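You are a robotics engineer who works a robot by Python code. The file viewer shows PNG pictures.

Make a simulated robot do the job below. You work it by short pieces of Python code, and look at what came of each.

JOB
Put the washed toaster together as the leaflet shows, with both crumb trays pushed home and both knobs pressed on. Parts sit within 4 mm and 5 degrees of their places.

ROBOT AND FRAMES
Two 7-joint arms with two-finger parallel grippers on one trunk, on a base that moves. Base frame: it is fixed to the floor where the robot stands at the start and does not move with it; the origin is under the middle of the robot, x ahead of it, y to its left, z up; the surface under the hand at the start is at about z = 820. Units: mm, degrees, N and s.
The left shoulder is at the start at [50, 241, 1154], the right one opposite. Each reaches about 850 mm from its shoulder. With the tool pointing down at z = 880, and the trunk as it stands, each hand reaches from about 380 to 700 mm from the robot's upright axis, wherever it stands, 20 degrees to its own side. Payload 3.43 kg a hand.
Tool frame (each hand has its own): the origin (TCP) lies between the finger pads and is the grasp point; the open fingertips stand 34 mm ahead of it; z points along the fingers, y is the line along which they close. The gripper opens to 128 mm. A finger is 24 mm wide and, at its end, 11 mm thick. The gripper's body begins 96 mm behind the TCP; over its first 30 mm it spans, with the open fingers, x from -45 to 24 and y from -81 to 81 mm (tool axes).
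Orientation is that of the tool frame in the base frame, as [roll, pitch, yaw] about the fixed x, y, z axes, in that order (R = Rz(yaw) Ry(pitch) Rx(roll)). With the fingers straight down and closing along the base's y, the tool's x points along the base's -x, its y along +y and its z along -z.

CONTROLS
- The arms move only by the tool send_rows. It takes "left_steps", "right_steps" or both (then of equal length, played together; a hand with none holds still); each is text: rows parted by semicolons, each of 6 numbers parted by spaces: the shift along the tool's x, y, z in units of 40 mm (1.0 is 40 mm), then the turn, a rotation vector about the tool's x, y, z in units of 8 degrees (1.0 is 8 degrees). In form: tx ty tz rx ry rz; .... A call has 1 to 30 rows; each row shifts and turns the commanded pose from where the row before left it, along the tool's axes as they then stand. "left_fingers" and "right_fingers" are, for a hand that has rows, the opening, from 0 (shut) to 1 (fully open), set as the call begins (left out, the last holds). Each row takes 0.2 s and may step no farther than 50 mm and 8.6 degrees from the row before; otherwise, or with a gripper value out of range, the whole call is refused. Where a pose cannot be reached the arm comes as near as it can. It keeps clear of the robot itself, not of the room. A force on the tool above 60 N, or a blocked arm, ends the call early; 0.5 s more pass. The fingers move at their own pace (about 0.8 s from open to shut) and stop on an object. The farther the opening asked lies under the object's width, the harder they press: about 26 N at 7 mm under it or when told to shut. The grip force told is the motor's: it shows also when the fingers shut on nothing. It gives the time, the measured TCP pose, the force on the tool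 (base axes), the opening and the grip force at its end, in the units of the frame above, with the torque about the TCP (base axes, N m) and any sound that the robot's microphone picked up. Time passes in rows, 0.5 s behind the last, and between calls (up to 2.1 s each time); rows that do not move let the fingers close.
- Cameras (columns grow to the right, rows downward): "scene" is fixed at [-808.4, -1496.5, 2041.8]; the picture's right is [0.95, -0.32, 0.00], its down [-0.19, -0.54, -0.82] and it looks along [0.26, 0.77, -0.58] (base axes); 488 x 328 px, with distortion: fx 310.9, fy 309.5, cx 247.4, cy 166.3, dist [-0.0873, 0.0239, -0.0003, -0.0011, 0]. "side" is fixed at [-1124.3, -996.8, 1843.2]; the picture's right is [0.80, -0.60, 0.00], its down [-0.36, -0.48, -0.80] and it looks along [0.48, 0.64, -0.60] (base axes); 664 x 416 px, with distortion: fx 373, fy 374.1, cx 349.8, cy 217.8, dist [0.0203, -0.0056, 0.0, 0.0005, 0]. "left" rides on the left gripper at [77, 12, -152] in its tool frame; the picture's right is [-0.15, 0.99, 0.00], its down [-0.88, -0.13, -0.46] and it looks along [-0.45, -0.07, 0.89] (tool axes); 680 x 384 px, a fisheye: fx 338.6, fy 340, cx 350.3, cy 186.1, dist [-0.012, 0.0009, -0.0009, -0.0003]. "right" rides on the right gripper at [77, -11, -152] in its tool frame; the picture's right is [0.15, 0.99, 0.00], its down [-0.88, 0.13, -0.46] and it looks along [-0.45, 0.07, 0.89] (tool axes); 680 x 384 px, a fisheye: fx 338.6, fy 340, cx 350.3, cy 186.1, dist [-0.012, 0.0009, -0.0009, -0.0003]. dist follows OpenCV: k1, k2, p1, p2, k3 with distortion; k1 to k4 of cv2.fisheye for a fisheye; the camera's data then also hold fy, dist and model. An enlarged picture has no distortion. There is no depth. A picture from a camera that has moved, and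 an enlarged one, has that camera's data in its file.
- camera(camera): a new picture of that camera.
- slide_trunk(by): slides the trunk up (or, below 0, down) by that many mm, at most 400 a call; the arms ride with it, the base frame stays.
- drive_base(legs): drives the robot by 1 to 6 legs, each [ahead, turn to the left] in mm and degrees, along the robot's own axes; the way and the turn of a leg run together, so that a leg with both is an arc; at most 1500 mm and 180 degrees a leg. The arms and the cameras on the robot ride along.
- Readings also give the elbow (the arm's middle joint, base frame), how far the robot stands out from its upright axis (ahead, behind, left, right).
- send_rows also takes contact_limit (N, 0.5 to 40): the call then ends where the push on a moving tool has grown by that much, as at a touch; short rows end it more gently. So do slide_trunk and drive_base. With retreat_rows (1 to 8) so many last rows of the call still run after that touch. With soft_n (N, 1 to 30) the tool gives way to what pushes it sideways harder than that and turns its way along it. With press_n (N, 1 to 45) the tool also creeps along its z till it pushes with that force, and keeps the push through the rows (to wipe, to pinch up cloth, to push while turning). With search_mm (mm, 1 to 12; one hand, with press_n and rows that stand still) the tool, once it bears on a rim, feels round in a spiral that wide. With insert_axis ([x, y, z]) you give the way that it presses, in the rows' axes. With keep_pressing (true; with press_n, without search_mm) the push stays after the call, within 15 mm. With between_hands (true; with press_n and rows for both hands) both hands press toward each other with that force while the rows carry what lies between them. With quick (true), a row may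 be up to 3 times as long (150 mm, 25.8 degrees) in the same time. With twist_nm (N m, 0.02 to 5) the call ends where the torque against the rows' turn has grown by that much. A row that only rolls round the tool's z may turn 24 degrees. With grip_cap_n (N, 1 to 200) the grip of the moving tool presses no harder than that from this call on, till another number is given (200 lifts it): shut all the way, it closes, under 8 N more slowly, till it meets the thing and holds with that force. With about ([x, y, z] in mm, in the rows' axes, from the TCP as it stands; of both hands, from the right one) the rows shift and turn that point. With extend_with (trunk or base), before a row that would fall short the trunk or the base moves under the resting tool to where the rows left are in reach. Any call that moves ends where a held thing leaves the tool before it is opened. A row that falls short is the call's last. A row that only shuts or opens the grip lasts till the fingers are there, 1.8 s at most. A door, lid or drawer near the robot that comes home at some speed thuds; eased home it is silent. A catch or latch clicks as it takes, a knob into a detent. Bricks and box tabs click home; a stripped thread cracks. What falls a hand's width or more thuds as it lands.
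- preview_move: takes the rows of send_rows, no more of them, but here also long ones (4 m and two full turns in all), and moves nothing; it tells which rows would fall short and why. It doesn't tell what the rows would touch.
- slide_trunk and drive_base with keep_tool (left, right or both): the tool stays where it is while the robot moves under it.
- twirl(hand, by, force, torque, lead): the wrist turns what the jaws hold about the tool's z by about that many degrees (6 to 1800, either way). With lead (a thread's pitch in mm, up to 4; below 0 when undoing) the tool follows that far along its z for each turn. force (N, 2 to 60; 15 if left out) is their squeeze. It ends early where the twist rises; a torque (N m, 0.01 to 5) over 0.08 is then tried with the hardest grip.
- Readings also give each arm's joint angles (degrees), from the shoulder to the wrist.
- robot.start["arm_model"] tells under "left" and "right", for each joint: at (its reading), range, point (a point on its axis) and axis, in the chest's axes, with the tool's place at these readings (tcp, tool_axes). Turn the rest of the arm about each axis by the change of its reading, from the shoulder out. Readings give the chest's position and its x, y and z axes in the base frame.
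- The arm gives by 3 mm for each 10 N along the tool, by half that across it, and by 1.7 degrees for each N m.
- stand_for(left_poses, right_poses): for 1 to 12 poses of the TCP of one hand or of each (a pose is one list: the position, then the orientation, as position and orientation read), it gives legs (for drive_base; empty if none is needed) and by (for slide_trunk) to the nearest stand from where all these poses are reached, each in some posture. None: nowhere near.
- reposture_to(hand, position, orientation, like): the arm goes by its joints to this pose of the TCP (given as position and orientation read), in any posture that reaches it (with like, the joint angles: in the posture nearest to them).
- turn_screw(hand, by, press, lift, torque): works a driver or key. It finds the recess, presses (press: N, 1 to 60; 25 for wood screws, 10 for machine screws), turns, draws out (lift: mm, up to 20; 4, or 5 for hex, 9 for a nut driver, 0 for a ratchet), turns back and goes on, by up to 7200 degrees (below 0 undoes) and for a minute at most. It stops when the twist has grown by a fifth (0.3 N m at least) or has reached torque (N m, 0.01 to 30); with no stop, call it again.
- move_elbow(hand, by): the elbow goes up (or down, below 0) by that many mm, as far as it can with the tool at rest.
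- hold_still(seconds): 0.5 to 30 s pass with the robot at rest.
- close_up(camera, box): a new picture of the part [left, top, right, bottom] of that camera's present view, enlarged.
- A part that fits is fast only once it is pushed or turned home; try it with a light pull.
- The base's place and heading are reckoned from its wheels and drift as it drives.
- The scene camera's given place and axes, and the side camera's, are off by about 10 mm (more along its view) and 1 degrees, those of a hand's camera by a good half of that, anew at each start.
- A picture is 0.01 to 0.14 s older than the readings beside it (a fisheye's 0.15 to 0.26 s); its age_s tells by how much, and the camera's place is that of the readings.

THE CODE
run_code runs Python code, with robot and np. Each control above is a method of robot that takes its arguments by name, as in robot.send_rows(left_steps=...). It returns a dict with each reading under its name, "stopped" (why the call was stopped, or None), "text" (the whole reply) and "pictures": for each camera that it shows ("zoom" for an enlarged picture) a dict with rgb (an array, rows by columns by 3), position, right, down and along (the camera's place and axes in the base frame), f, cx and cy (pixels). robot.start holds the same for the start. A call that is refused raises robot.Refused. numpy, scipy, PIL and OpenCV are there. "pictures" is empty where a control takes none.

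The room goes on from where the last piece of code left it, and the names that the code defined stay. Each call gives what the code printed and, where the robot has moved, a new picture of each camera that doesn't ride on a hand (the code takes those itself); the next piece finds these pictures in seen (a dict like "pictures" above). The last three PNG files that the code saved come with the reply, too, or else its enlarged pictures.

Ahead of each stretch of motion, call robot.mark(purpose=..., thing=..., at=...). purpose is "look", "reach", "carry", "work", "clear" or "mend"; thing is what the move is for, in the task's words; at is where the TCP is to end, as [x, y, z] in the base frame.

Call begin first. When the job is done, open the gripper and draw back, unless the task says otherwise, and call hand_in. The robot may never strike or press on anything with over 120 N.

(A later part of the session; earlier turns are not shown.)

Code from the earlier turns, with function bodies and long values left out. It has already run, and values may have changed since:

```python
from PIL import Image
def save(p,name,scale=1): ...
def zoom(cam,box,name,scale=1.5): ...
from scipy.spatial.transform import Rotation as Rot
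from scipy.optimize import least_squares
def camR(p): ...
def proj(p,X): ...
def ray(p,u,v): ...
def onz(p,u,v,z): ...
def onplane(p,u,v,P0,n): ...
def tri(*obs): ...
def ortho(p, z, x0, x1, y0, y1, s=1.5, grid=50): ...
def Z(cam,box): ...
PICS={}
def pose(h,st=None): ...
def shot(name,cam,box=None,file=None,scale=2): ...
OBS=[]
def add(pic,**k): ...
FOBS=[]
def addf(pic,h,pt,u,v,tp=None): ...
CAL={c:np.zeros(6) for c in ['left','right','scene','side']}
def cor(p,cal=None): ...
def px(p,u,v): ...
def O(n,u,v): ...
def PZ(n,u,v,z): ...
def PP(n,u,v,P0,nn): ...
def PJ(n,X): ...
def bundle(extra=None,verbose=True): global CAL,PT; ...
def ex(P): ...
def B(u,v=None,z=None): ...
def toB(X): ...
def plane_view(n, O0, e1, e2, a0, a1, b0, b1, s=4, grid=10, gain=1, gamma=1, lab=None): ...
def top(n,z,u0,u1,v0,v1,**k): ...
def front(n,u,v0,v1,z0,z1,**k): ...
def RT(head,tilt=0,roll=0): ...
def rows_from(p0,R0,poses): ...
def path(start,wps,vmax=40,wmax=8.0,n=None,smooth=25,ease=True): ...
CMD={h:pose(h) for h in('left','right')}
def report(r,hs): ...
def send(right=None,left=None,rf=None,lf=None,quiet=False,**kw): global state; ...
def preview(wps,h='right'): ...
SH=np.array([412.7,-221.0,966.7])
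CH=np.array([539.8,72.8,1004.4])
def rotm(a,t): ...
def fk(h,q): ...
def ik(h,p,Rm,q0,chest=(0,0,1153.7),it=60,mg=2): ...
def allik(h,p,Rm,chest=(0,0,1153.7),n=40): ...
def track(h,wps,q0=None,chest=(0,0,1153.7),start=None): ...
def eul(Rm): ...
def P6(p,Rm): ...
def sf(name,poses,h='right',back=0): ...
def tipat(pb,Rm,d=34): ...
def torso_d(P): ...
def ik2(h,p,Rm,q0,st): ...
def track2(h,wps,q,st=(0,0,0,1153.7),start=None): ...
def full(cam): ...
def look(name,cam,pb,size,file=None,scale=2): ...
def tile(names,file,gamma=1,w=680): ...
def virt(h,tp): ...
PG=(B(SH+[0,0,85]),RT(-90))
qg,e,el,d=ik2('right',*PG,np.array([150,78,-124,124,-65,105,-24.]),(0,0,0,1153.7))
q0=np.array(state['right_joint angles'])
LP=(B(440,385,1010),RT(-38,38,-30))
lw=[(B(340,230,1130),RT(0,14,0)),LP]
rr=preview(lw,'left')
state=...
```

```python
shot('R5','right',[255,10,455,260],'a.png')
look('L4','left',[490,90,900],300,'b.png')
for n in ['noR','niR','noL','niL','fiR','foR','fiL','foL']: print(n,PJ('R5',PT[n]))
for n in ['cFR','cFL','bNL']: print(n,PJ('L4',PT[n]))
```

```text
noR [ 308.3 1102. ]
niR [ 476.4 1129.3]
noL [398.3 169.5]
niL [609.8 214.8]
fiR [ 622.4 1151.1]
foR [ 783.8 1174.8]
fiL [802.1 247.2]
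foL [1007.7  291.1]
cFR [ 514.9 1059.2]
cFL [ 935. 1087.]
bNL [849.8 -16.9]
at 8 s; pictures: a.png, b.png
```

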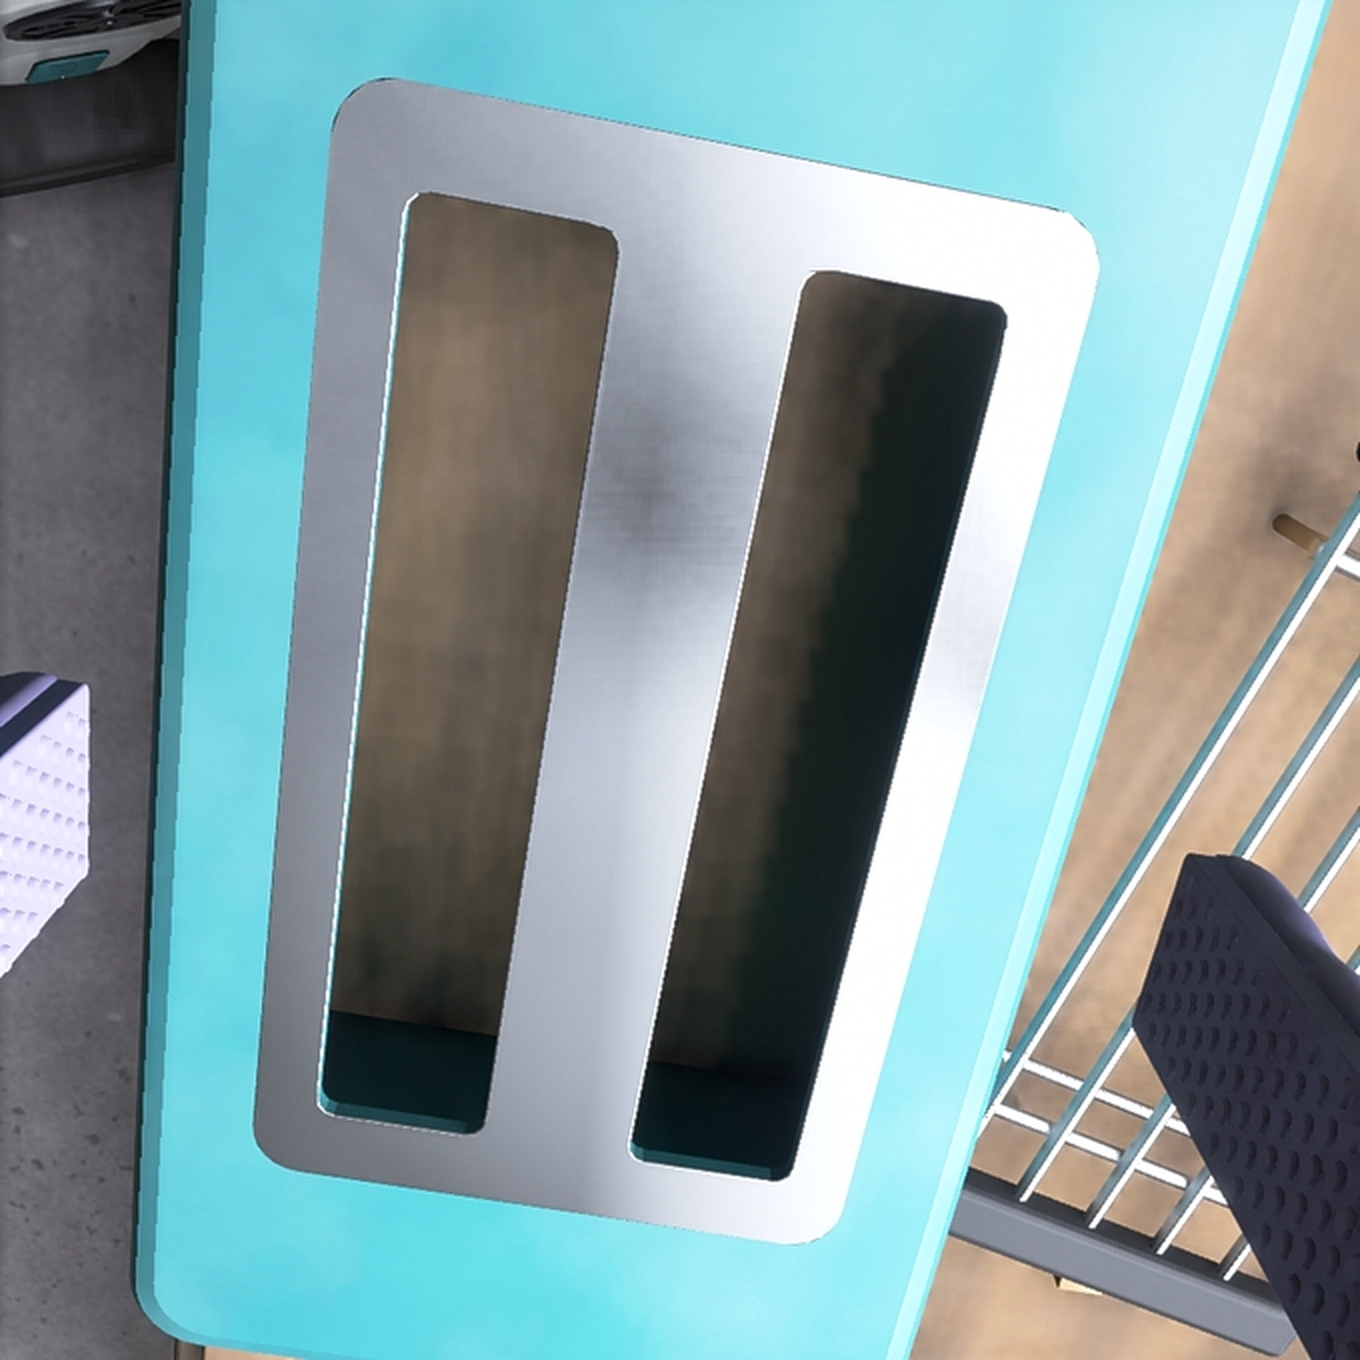

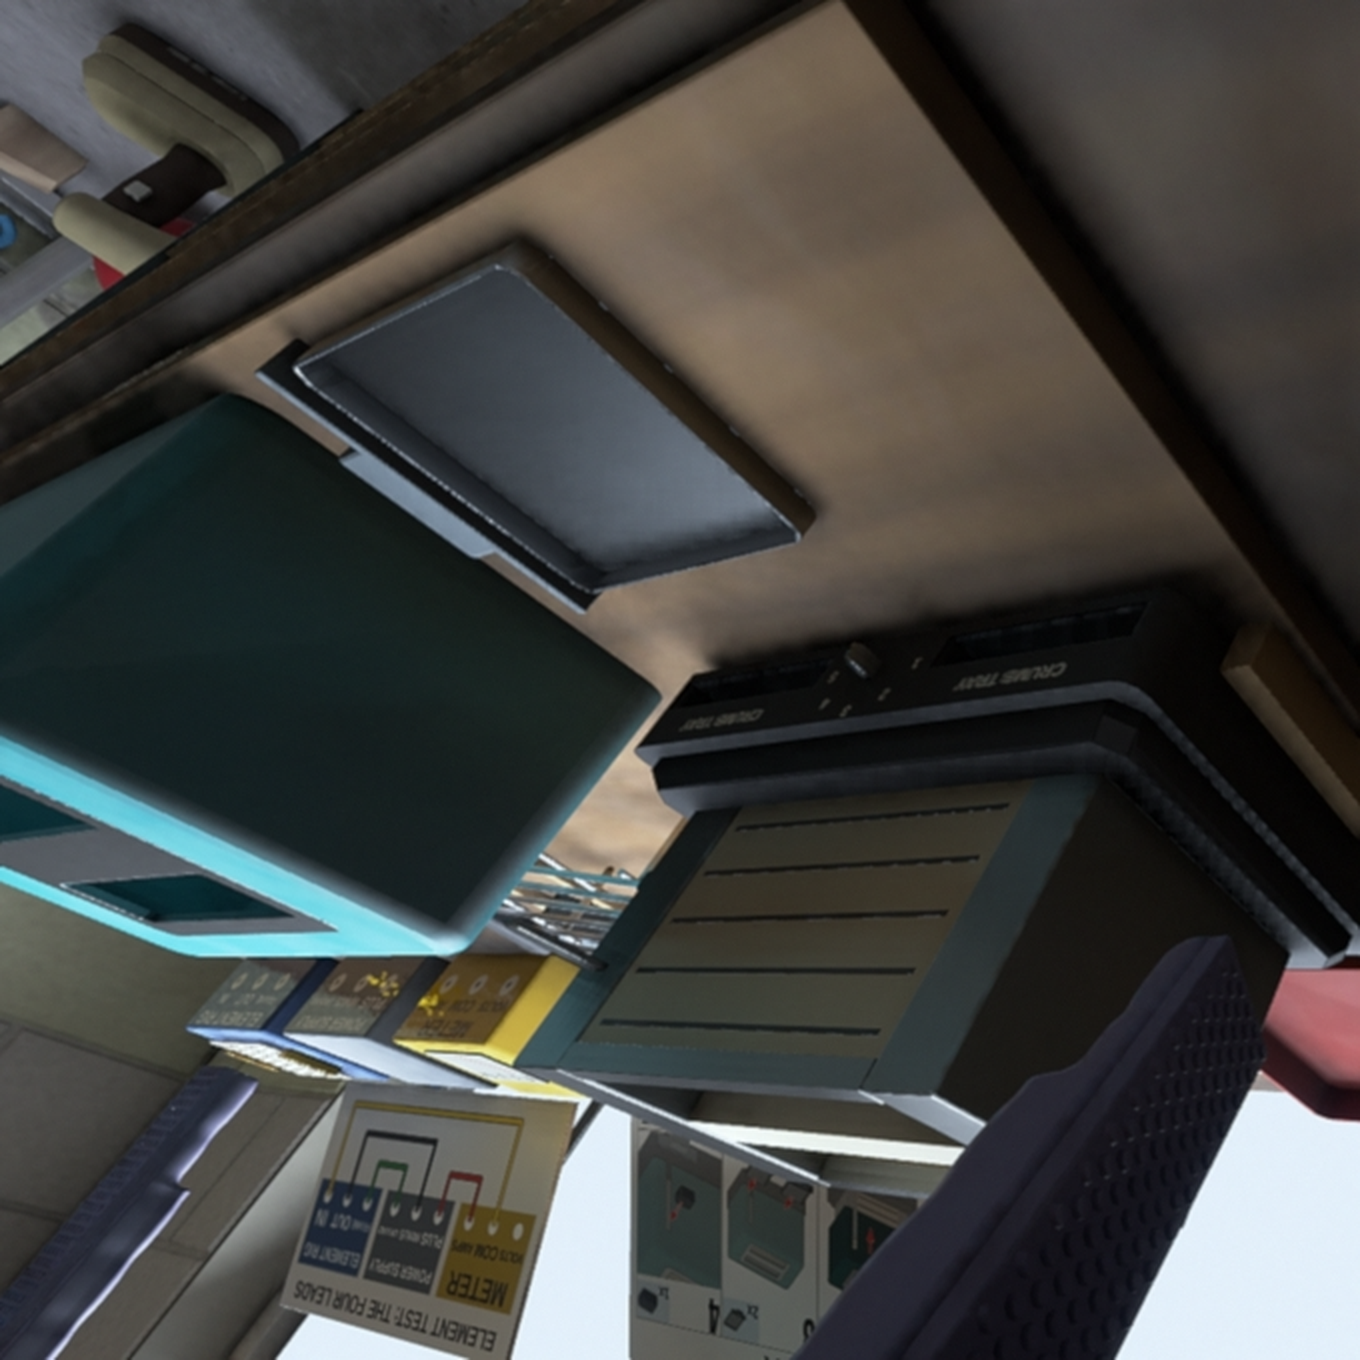

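```python
POFF={}
def key(h,tp): return (h,)+tuple(np.round(tp[0],1))+tuple(np.round(tp[1][:,2],3))
def offp(h,tp,po=None):
    o=(po if po is not None else POFF).get(key(h,tp))
    if o is None: return tp
    return tp[0]+o[:3],Rot.from_rotvec(np.radians(o[3:])).as_matrix()@tp[1]
def cor(p,cal=None,po=None):
    if isinstance(p,str): p=PICS[p]
    c=(cal or CAL)[p['cam']]; Rc=camR(p); q=dict(p)
    pos=p['position']+c[:3]@Rc; Rn=Rot.from_rotvec(np.radians(c[3:])).as_matrix()@Rc
    if 'tool' in p:
        t0,R0=p['tool']; t,R1=offp(p['cam'],p['tool'],po); D=R1@R0.T; pos=t+D@(pos-t0); Rn=Rn@D.T
    q['position']=pos; q['right'],q['down'],q['along']=Rn
    return q
LOOSE={}
def bundle(extra=None,verbose=True):
    global CAL,PT,POFF
    from scipy.sparse import lil_matrix
    names=sorted({o[1] for o in OBS}); names=[n for n in names if len({o[0] for o in OBS if o[1]==n})>1]
    X0=np.array([PT[n] if n in PT else tri(*[O(o[0],o[2],o[3]) for o in OBS if o[1]==n])[0] for n in names]); cams=list(CAL)
    ob=[o for o in OBS if o[1] in names]; pics=sorted({o[0] for o in ob}|{o[0] for o in FOBS})
    keys=sorted({key(PICS[n]['cam'],PICS[n]['tool']) for n in pics if 'tool' in PICS[n]}); nk=24+6*len(keys)
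    idx={pic:[i for i,o in enumerate(ob) if o[0]==pic] for pic in pics}
    def un(x): return {c:x[6*i:6*i+6] for i,c in enumerate(cams)},dict(zip(keys,x[24:nk].reshape(-1,6))),dict(zip(names,x[nk:].reshape(-1,3)))
    def res(x):
        cal,po,P=un(x); cp={n:cor(n,cal,po) for n in pics}; r0=np.zeros((len(ob),2)); r=[]
        for pic,I in idx.items():
            if not I: continue
            p=cp[pic]; X=np.array([P[ob[i][1]] for i in I]); uv=(np.array([ob[i][2:] for i in I])+.5)/p['scale']-.5
            r0[I]=(proj(p,X)-uv)/np.hypot(0.8,0.3*p['f']/np.linalg.norm(X-p['position'],axis=1))[:,None]
        for pic,h,pt,tp,u,v in FOBS:
            t,Rt=offp(h,tp,po); p=cp[pic]; X=t+Rt@pt; d=np.linalg.norm(X-p['position']); sig=np.hypot(0.8,0.5*p['f']/d)
            r+=list((proj(p,X)-px(p,u,v))/sig)
        for c in cams:
            s=(5,.55) if c in('left','right') else (10,1)
            r+=list(cal[c][:3]/s[0])+list(cal[c][3:]/s[1])
        for k in keys: s=LOOSE.get(k,(.7,.7,.7,.15,.15,.15)); r+=list(po[k]/np.array(s))
        if extra: r+=list(extra(P))
        return np.r_[r0.ravel(),r]
    x0=np.r_[np.concatenate([CAL[c] for c in cams]),np.concatenate([POFF.get(k,np.zeros(6)) for k in keys]),X0.ravel()]
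    s=least_squares(res,x0,max_nfev=12)
    CAL,POFF,PT=un(s.x); r=res(s.x)
    if verbose:
        print('rms',np.sqrt(np.mean(r**2)))
        for c in cams: print(c,np.round(CAL[c],2).tolist())
        for k in keys: print(k[0],toB(k[1:4]),'off',toB(POFF[k][:3]),np.round(toB(POFF[k][3:]),2).tolist())
        for i,o in enumerate(ob+FOBS):
            if np.hypot(*r[2*i:2*i+2])>2.3: print('  res',o[:2],r[2*i:2*i+2])
add('R5',noL=(408,188),niL=(622,229),fiL=(806,265),foL=(1012,304),noR=(316,1114),niR=(483,1137),fiR=(626,1160),foR=(791,1184))
add('L4',cFL=(935,1093),cFR=(513,1066),bNL=(842,-4),t1a=(257,372),t1b=(585,611),g1=(917,663),g2=(885,694),g3=(846,711),g4=(824,704),g5=(834,677),sLr=(931,665),sLl=(1131,634))
add('L2',t1a=(282,134),t1b=(248,448))
add('Lsh',g1=(447,380),g2=(417,407),g3=(340,408),g4=(263,381),g5=(233,342),sLr=(488,395))
add('Ssh',g1=(991-680,163),g2=(1010-680,138),g3=(1040-680,146),g4=(1063-680,183),g5=(1065-680,228),sLr=(977-680,148))
for pt,u,v in [((12,-64,34),89,685),((-12,-64,34),88,868),((12,64,34),1187,854),((-12,64,34),1133,1026)]: addf('R5','right',pt,u,v)
bundle(ex)
for n in PT: print(n,toB(PT[n]),end='; ')
print()
wp=[(B(SH+[0,0,10]),RT(-90)),(B(SH+[0,0,90]),RT(-90)),(B(SH+[20,20,197]),RT(-150)),(B(490,-90,1166),RT(-210)),(B(CH+[0,0,160]),RT(-270)),(B(CH+[0,0,15]),RT(-270))]
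preview(wp);
```

```text
rms 0.6058164197925646
left [-7.32, -3.85, 8.29, -0.61, -0.06, -0.62]
right [3.14, 1.04, 6.27, -0.75, 0.14, 0.8]
scene [-0.21, -0.46, 3.03, -0.18, 0.4, 0.39]
side [-1.65, 7.13, 0.43, 0.26, 0.64, 0.21]
left [ 299.6   50.8 1157.4] off [ 0.5 -0.6 -0.2] [-0.03, 0.0, 0.02]
left [ 440.1  386.7 1009.4] off [-0.2 -0.1 -0.5] [0.14, 0.0, -0.01]
right [ 413.5 -217.6 1051.1] off [-0.2  0.8  0.3] [0.06, 0.0, -0.03]
right [ 468.3 -296.2 1181.2] off [-0.1  0.   0.4] [0.0, 0.07, -0.02]
  res ('R3', 'right') [ 2.5 -0.4]
  res ('R3', 'right') [1.9 3.1]
Afl [ 509.7 -381.8  845.4]; Afr [ 509.3 -389.3  845.7]; Anl [ 440.7 -381.9  844.2]; Anr [ 440.3 -389.3  844.5]; Bfl [ 624.  -382.2  846.2]; Bfr [ 624.5 -389.   846.2]; Bnl [ 554.8 -381.8  844.9]; Bnr [ 554.3 -389.4  845.8]; Cfl [ 624.1 -451.7  845.5]; Cfr [ 624.  -458.9  845.7]; bFR [ 648.7 -517.5  836.8]; bNL [331.8 218.9 836.8]; bNR [ 330.9 -516.5  836.6]; cBR [ 590.7  -32.5 1004.6]; cFL [ 489.6  175.8 1004.5]; cFR [ 489.3  -32.1 1004.8]; dI [ 594.6 -494.7  855.3]; dO [ 605.1 -493.8  855.5]; fiL [ 425.2 -152.3  967.1]; fiR [ 424.8 -291.3  967.1]; foL [ 452.5 -152.5  967.1]; foR [ 452.4 -291.2  967.2]; g1 [467.3  93.7 862.1]; g2 [467.2  87.4 875. ]; g3 [467.1  72.2 880.5]; g4 [467.   57.  875.3]; g5 [467.2  50.7 861.9]; niL [ 400.8 -152.4  967. ]; niR [ 400.6 -291.2  967.1]; noL [ 373.6 -152.1  967.1]; noR [ 372.9 -291.   967.1]; sLr [467.6 102.  863.7]; t1a [338.8 -46.4 853.1]; t1b [430.4 -46.9 852. ]; 
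every row is in reach
at 8 s; pictures: scene, side
```

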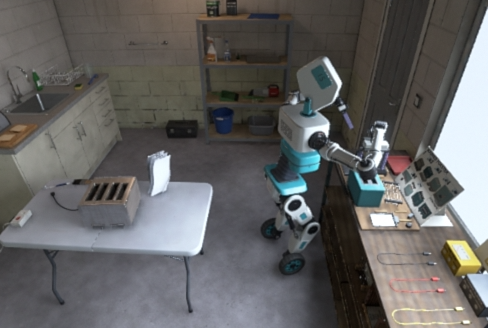

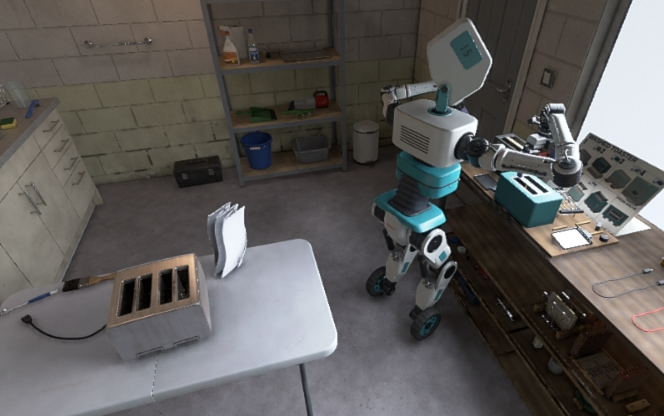

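```python
SH=np.array([412.9,-221.8,967.1]); CH=np.array([540.0,71.9,1004.6])
for uv in [(254,1118),(246,1173),(877,1209),(269,1008),(231,1277)]: print(toB(PZ('L2',*uv,1004.6)),end=' ')
print()
CMD['right']=pose('right')
robot.mark(purpose='reach',thing='toaster shell',at=B(SH+[0,0,10]).tolist())
r=send(right=path(CMD['right'],[(B(SH+[0,0,48]),RT(-90))],n=4),rf=42)
shot('R6','right',[255,10,455,260],'a.png')
```

```text
[ 530.8   -3.9 1004.6] [ 548.9   -4.  1004.6] [ 530.9  147.5 1004.6] [ 496.9   -3.7 1004.6] [ 584.9   -4.4 1004.6] 
t 9.5 stopped: None
right B [ 412.5 -224.3 1016.4] err [-0.4 -2.5  1.3] [ 0.6  0.5 -0.9] F [0.6 0.5 0. ] T [-0.0, 0.01, 0.02] gap 42.2 0.1 q [140.2, 84.9, -121.2, 128.9, -74.2, 101.7, -24.1]
right joints allow a turn about the tool's z of [190.0, -140.0]
chest [-0.0, 0.8, 1156.5]
at 10 s; pictures: scene, side, a.png
```

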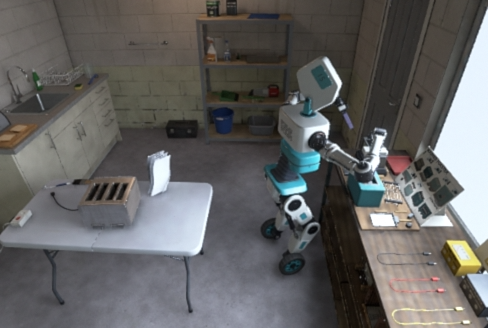

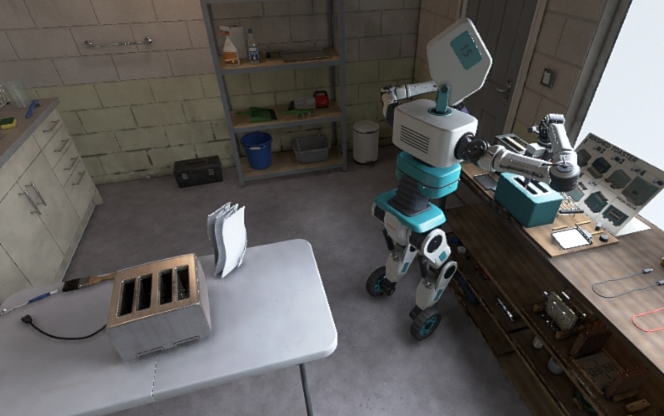

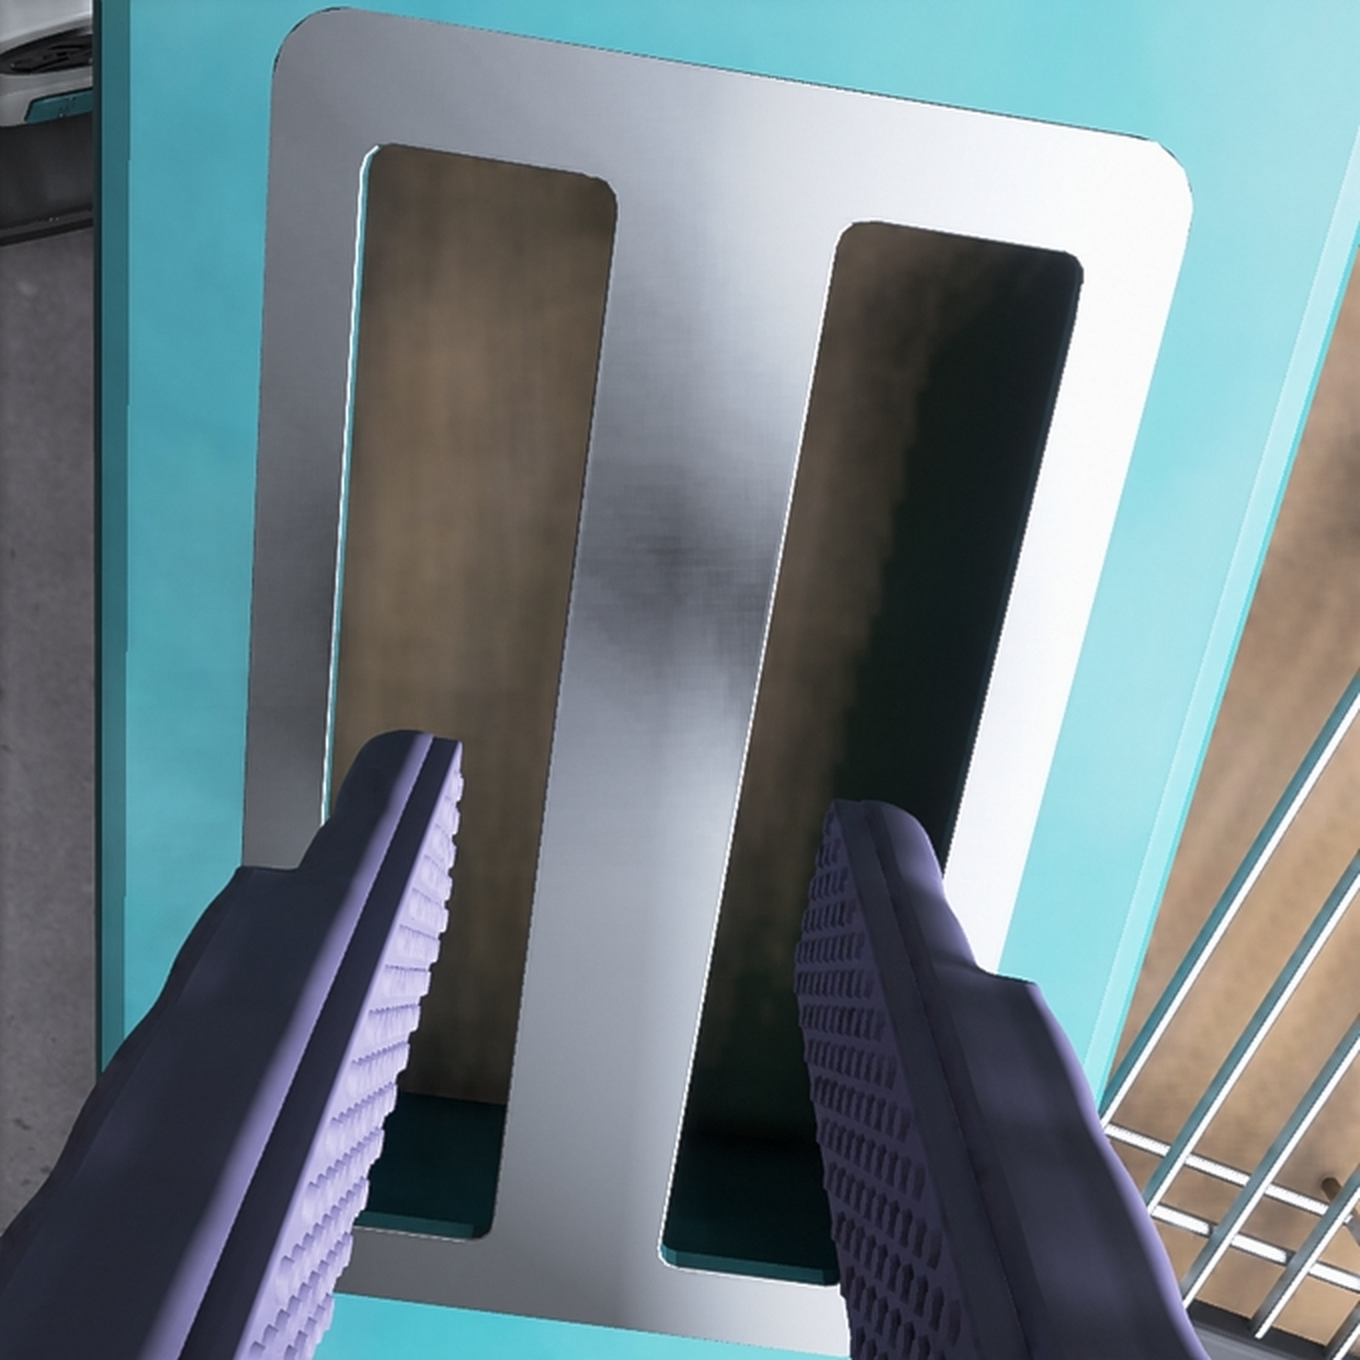

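```python
m0=PICS['R5']['tool']; D=PG[1]@m0[1].T
CMD['right']=(PG[0]+D@(CMD['right'][0]-m0[0]),D@CMD['right'][1]); report(state,['right'])
add('R6',noL=(365,139),niL=(620,180),fiL=(841,216),foL=(1087,256),niR=(490,1242),fiR=(656,1266))
for pt,u,v in [((12,-21.1,34),461,741),((12,21.1,34),833,799)]: addf('R6','right',pt,u,v)
for f in FOBS:
    if abs(abs(f[2][1])-64)<.01 or abs(abs(f[2][1])-21.1)<.01: f[2][1]+=np.sign(f[2][1])*.9
bundle(ex)
SH=toB(np.mean([PT[n] for n in ['noR','niR','noL','niL','fiR','foR','fiL','foL']],0)); CH=toB((PT['cFL']+PT['cBR'])/2); print(SH,CH)
r=send(right=path(CMD['right'],[(B(SH+[0,0,10]),RT(-90))],n=4))
if not r['stopped']:
    r=send(right=[CMD['right']],rf=0)
shot('R7','right',[255,10,455,260],'a.png')
```

```text
t 9.5 stopped: None
right B [ 412.5 -224.3 1016.4] err [0.8 0.5 0.7] [0.  0.1 0. ] F [0.6 0.5 0. ] T [-0.0, 0.01, 0.02] gap 42.2 0.1 q [140.2, 84.9, -121.2, 128.9, -74.2, 101.7, -24.1]
right joints allow a turn about the tool's z of [190.0, -140.0]
chest [-0.0, 0.8, 1156.5]
rms 0.5590874184243853
left [-7.44, -3.69, 6.26, -0.62, -0.09, -0.58]
right [3.18, 0.93, 3.94, -0.71, 0.13, 0.83]
scene [1.44, 5.28, 1.6, -0.32, 0.46, 0.52]
side [-1.86, 8.15, -4.35, 0.24, 0.69, 0.27]
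left [ 299.6   50.8 1157.4] off [ 0.2 -0.1 -0.1] [-0.05, 0.01, 0.03]
left [ 440.1  386.7 1009.4] off [ 0.1  0.1 -0.3] [0.14, -0.01, 0.02]
right [ 412.5 -224.3 1016.4] off [0.2 0.1 0.3] [0.0, -0.01, -0.05]
right [ 413.5 -217.6 1051.1] off [-0.6 -0.1  0. ] [0.01, 0.03, -0.01]
right [ 468.3 -296.2 1181.2] off [0.2 0.1 0.2] [-0.01, 0.08, -0.0]
  res ('R3', 'right') [1.6 3.1]
[ 412.3 -221.9  968.2] [ 539.6   72.3 1005.7]
t 10.6 stopped: None
right B [ 413.  -222.5  978.1] err [ 0.6 -0.6 -0.1] [ 0.3  0.3 -0.1] F [ 0.7 -0.3 -0.3] T [0.01, -0.01, -0.02] gap 42.2 0.0 q [135.2, 86.0, -123.6, 131.1, -79.9, 96.7, -24.6]
right joints allow a turn about the tool's z of [190.0, -140.0]
chest [0.1, 0.8, 1156.5]
t 11.6 stopped: None
right B [ 412.8 -222.4  978.3] err [ 0.5 -0.5  0.1] [ 0.3  0.1 -0.1] F [-0.4 -0.3 -0.2] T [-0.12, -0.11, -0.06] gap 23.8 25.5 q [135.1, 86.2, -123.5, 131.3, -80.1, 96.7, -24.6]
left_mean force [-0.16, 0.09, -0.05]
right_mean force [0.09, -0.18, 0.21]
right joints allow a turn about the tool's z of [190.0, -140.0]
chest [0.1, 0.8, 1156.5]
at 12 s; pictures: scene, side, a.png
```

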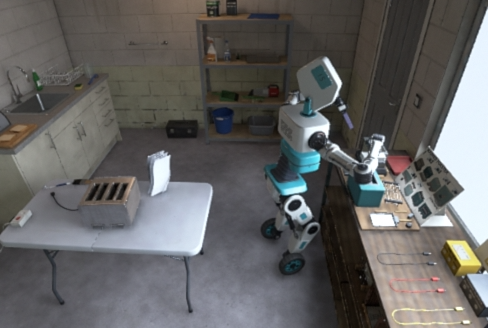

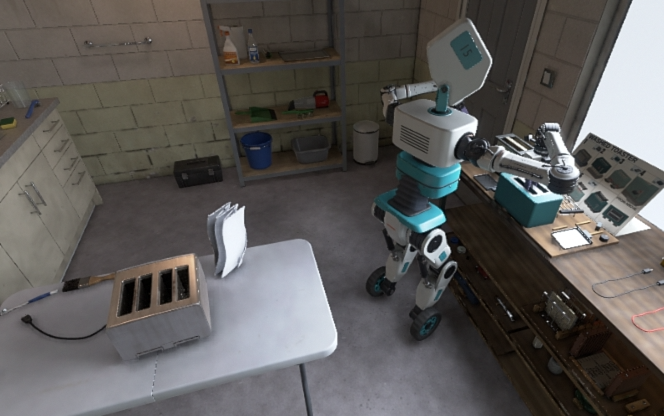

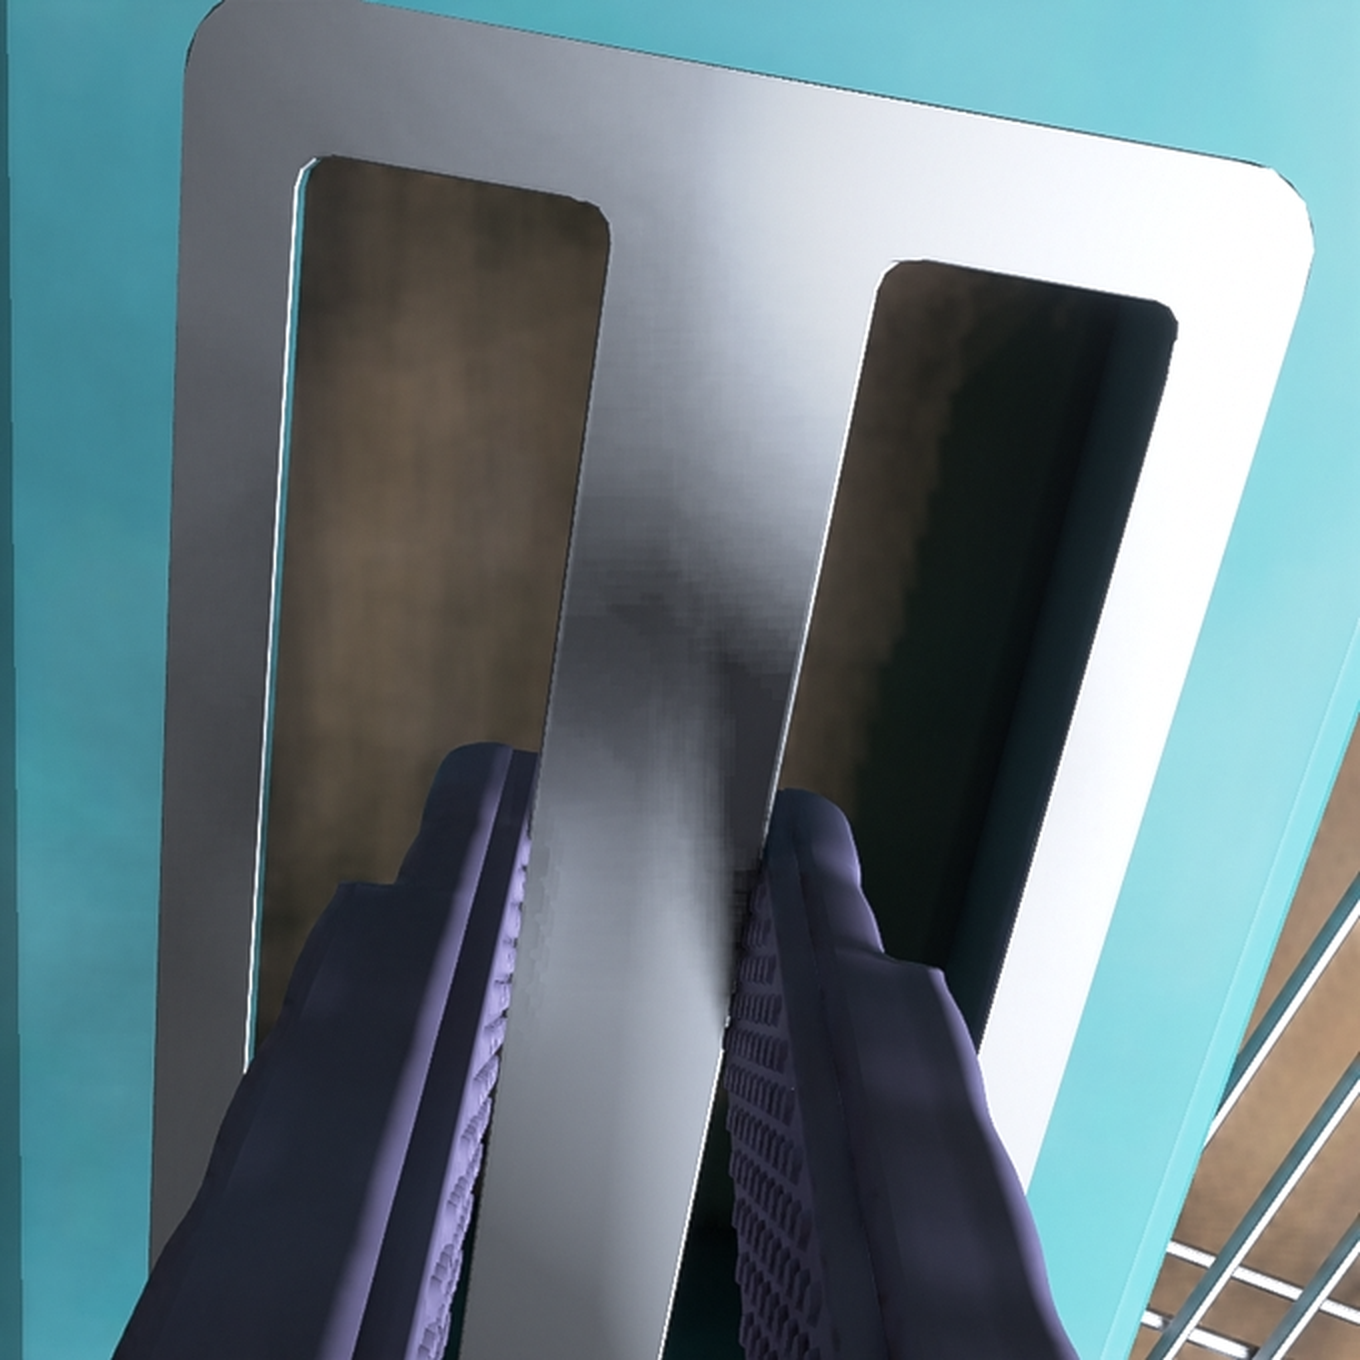

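```python
wp=[(B(SH+[0,0,110]),RT(-90)),(B(SH[0]+10,SH[1]+10,1172),RT(-150)),(B(490,-70,1172),RT(-225)),(B(CH[0],CH[1],1165),RT(-270))]
pp=path(CMD['right'],wp,smooth=25,vmax=36,wmax=8.3); print(len(pp))
rr=preview(pp[:30])
if 'every row' in rr['text']:
    robot.mark(purpose='carry',thing='toaster shell',at=B(CH+[0,0,15]).tolist())
    r=send(right=pp)
    shot('R8','right',[255,10,455,260],'a.png'); look('L5','left',[520,72,1000],330,'b.png'); look('C4','scene',[540,72,1010],520,'c.png',3)
```

```text
26
every row is in reach
t 17.5 stopped: None
right B [ 538.5   71.8 1165.2] err [-1.  -0.5  0.2] [0.1 0.  0.2] F [ 0.7  0.4 -3.9] T [0.0, -0.01, 0.01] gap 23.8 26.3 q [135.1, 9.9, -128.7, 58.3, -38.9, 94.0, 144.6]
right joints allow a turn about the tool's z of [30.0, -330.0]
chest [-1.1, -1.0, 1154.2]
at 17 s; pictures: scene, side, a.png, b.png, c.png
```

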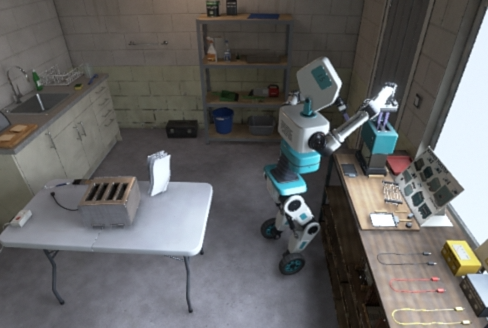

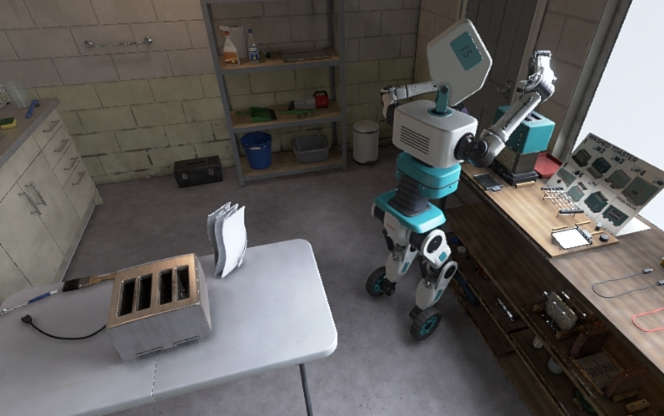

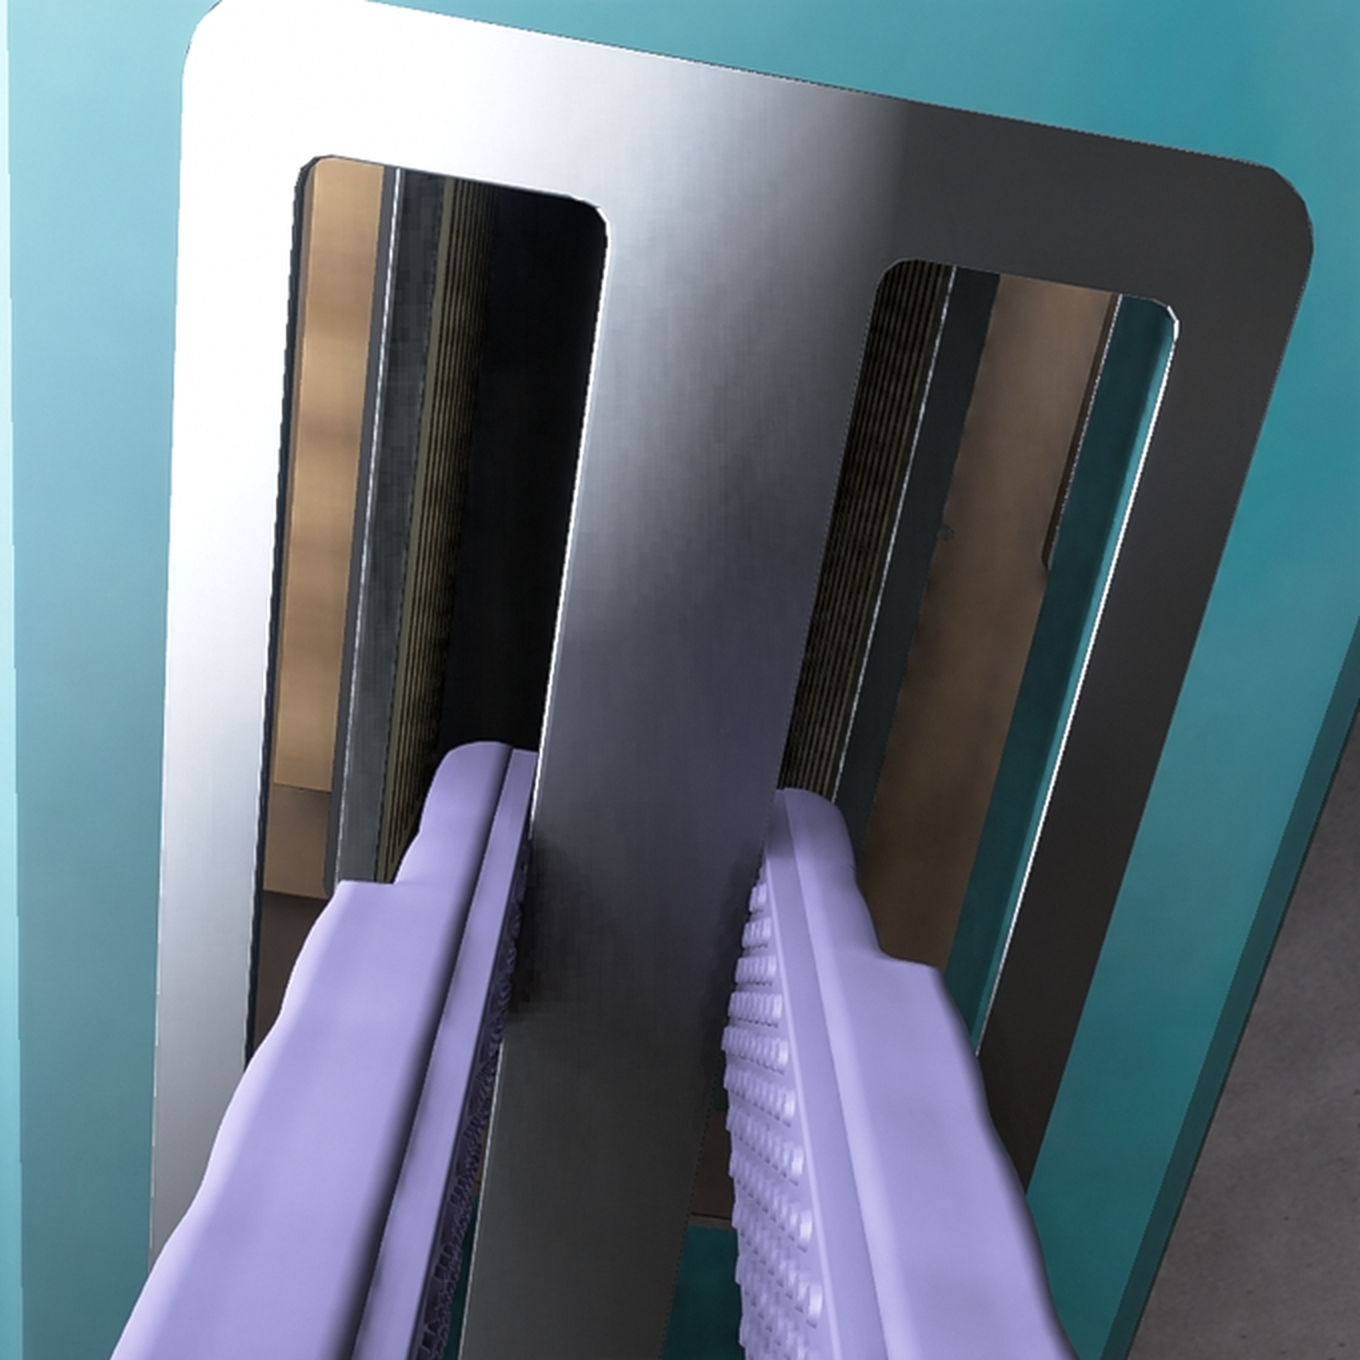

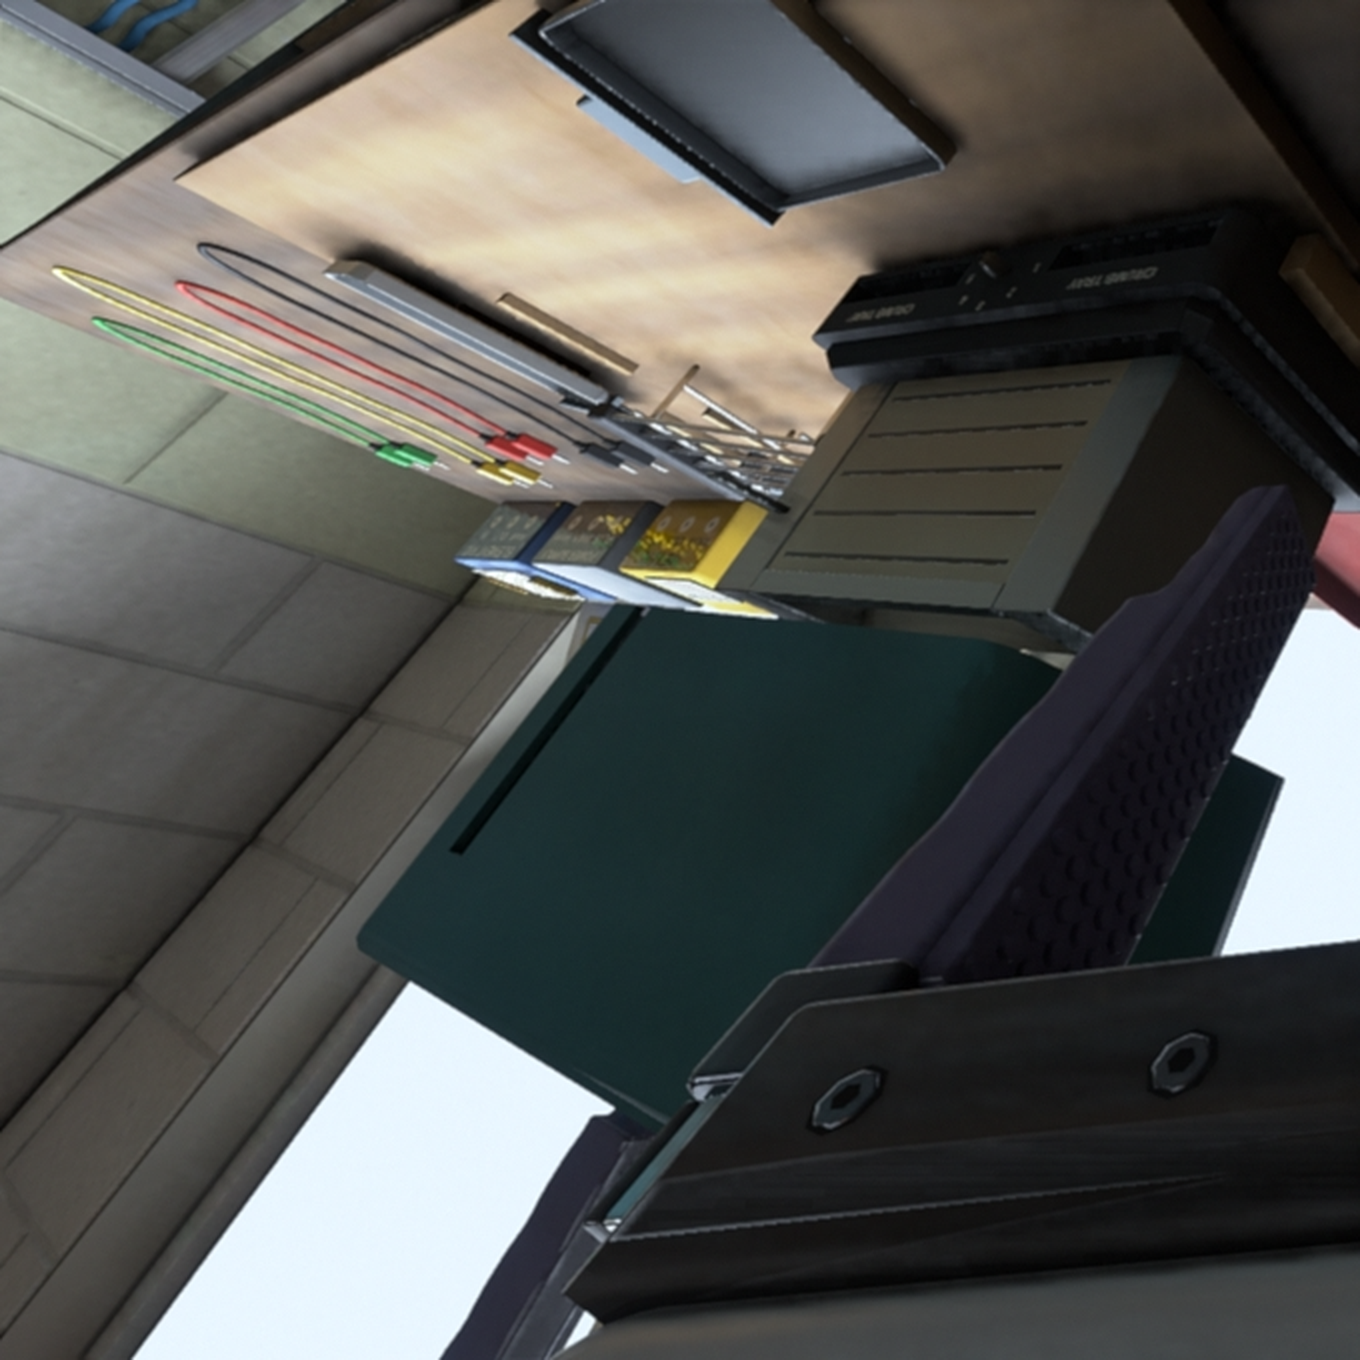

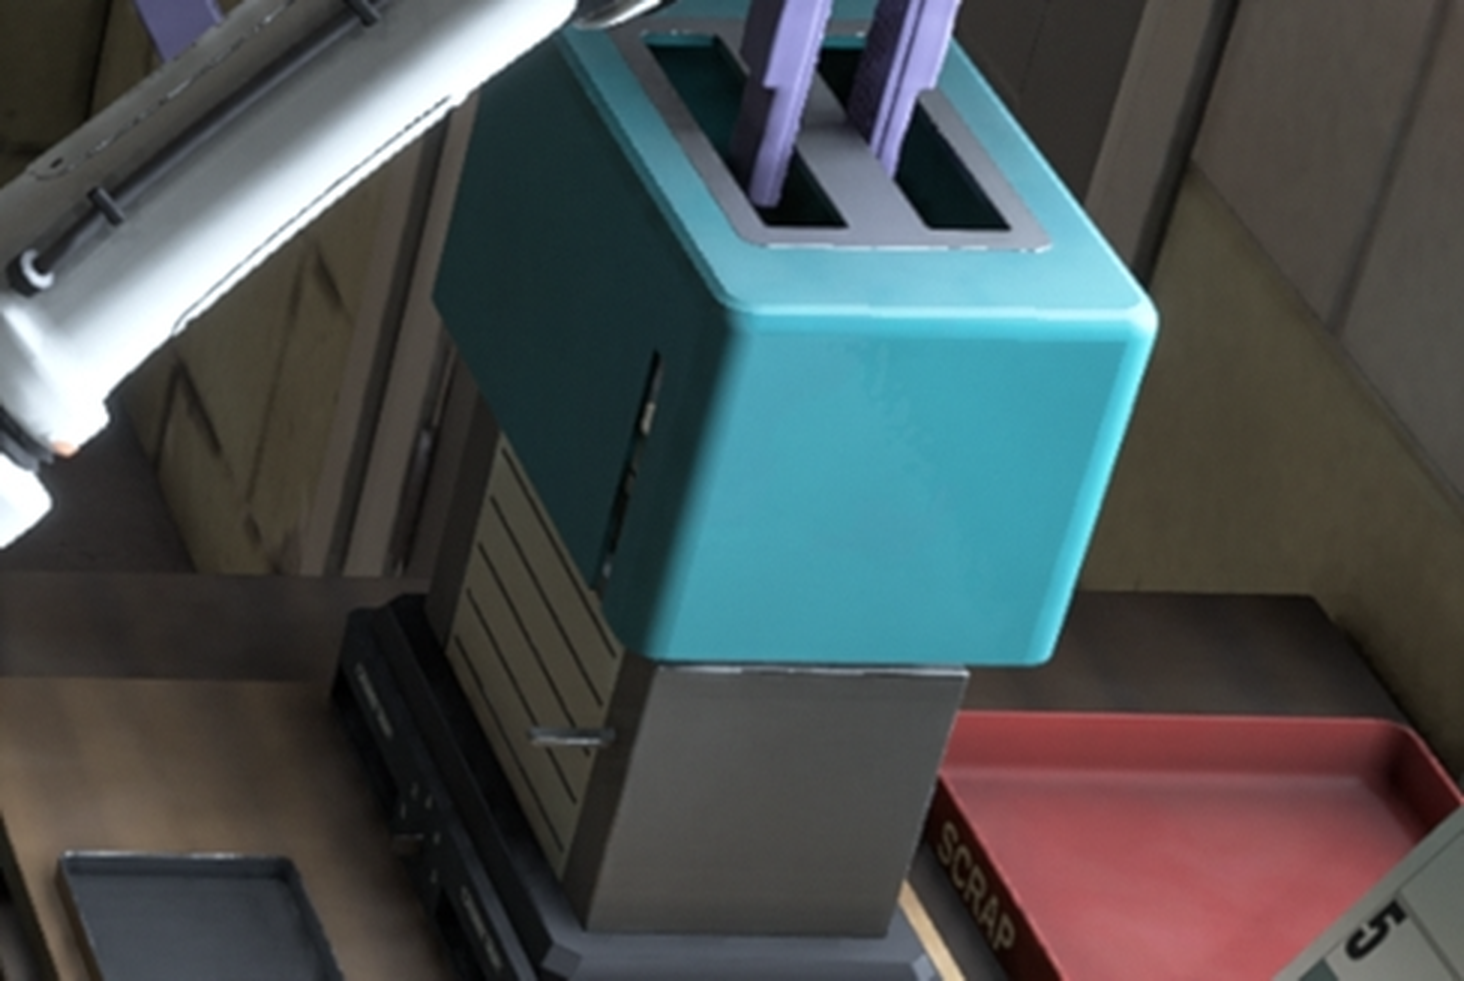

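```python
print('lever tip',toB(tri(O('Llev',353,284),O('Rlev',1062-680,286))[0]),tri(O('Llev',353,284),O('Rlev',1062-680,286),O('Slev',311,208)))
print('lever root',[toB(PP('Llev',u,v,B(489,0,0),B(1,0,0))) for u,v in[(311,427),(362,432)]])
zs=1165.2-10.1
for n,uv in dict(a=(301,150),b=(612,201),c=(882,254),d=(1183,305)).items(): print(n,toB(PZ('R8',*uv,zs)))
print('chassis rails',[toB(PZ('R8',*uv,1005.7)) for uv in [(400,170),(337,870),(447,180),(953,267),(838,790),(998,275),(868,850)]])
print('slot in shell',[toB(PP('L5',u,v,B(538.5-69,0,0),B(1,0,0))) for u,v in[(450,852),(462,854),(637,607),(651,608)]],[toB(PP('C4',u,v,B(538.5-69,0,0),B(1,0,0))) for u,v in[(654,350),(662,360),(590,585),(598,596)]])
print('blade',toB(PP('C4',608,737,B(489,0,0),B(1,0,0))))
look('L6','left',[470,-17,1030],200,'a.png'); look('S4','side',[500,20,1000],300,'b.png')
```

```text
lever tip [458.8 -17.7 968.3] (array([ 423.5, -176.4,  969.5]), [0.4, 0.8, 0.8])
lever root [array([489. , -21.9, 966.3]), array([489. , -13.9, 965.5])]
a [ 578.5   -0.5 1155.1]
b [ 551.2   -1.  1155.1]
c [ 527.    -0.8 1155.1]
d [ 499.4   -1.1 1155.1]
chassis rails [array([ 591.2,    3.5, 1005.7]), array([ 591.4,  132.6, 1005.7]), array([ 583.2,    3.8, 1005.7]), array([ 495.8,    2.9, 1005.7]), array([ 495.1,   99. , 1005.7]), array([ 487.9,    2.8, 1005.7]), array([ 486.4,  110.4, 1005.7])]
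slot in shell [array([ 469.5,  -28.9, 1118.8]), array([ 469.5,  -20. , 1118.1]), array([ 469.5,  -28.6, 1024.9]), array([ 469.5,  -17.6, 1024.8])] [array([ 469.5,   -7.9, 1113.9]), array([ 469.5,  -16.1, 1114.8]), array([ 469.5,   -7.2, 1023.5]), array([ 469.5,  -15.8, 1024.5])]
blade [489.   -7.8 963.6]
at 17 s; pictures: a.png, b.png
```

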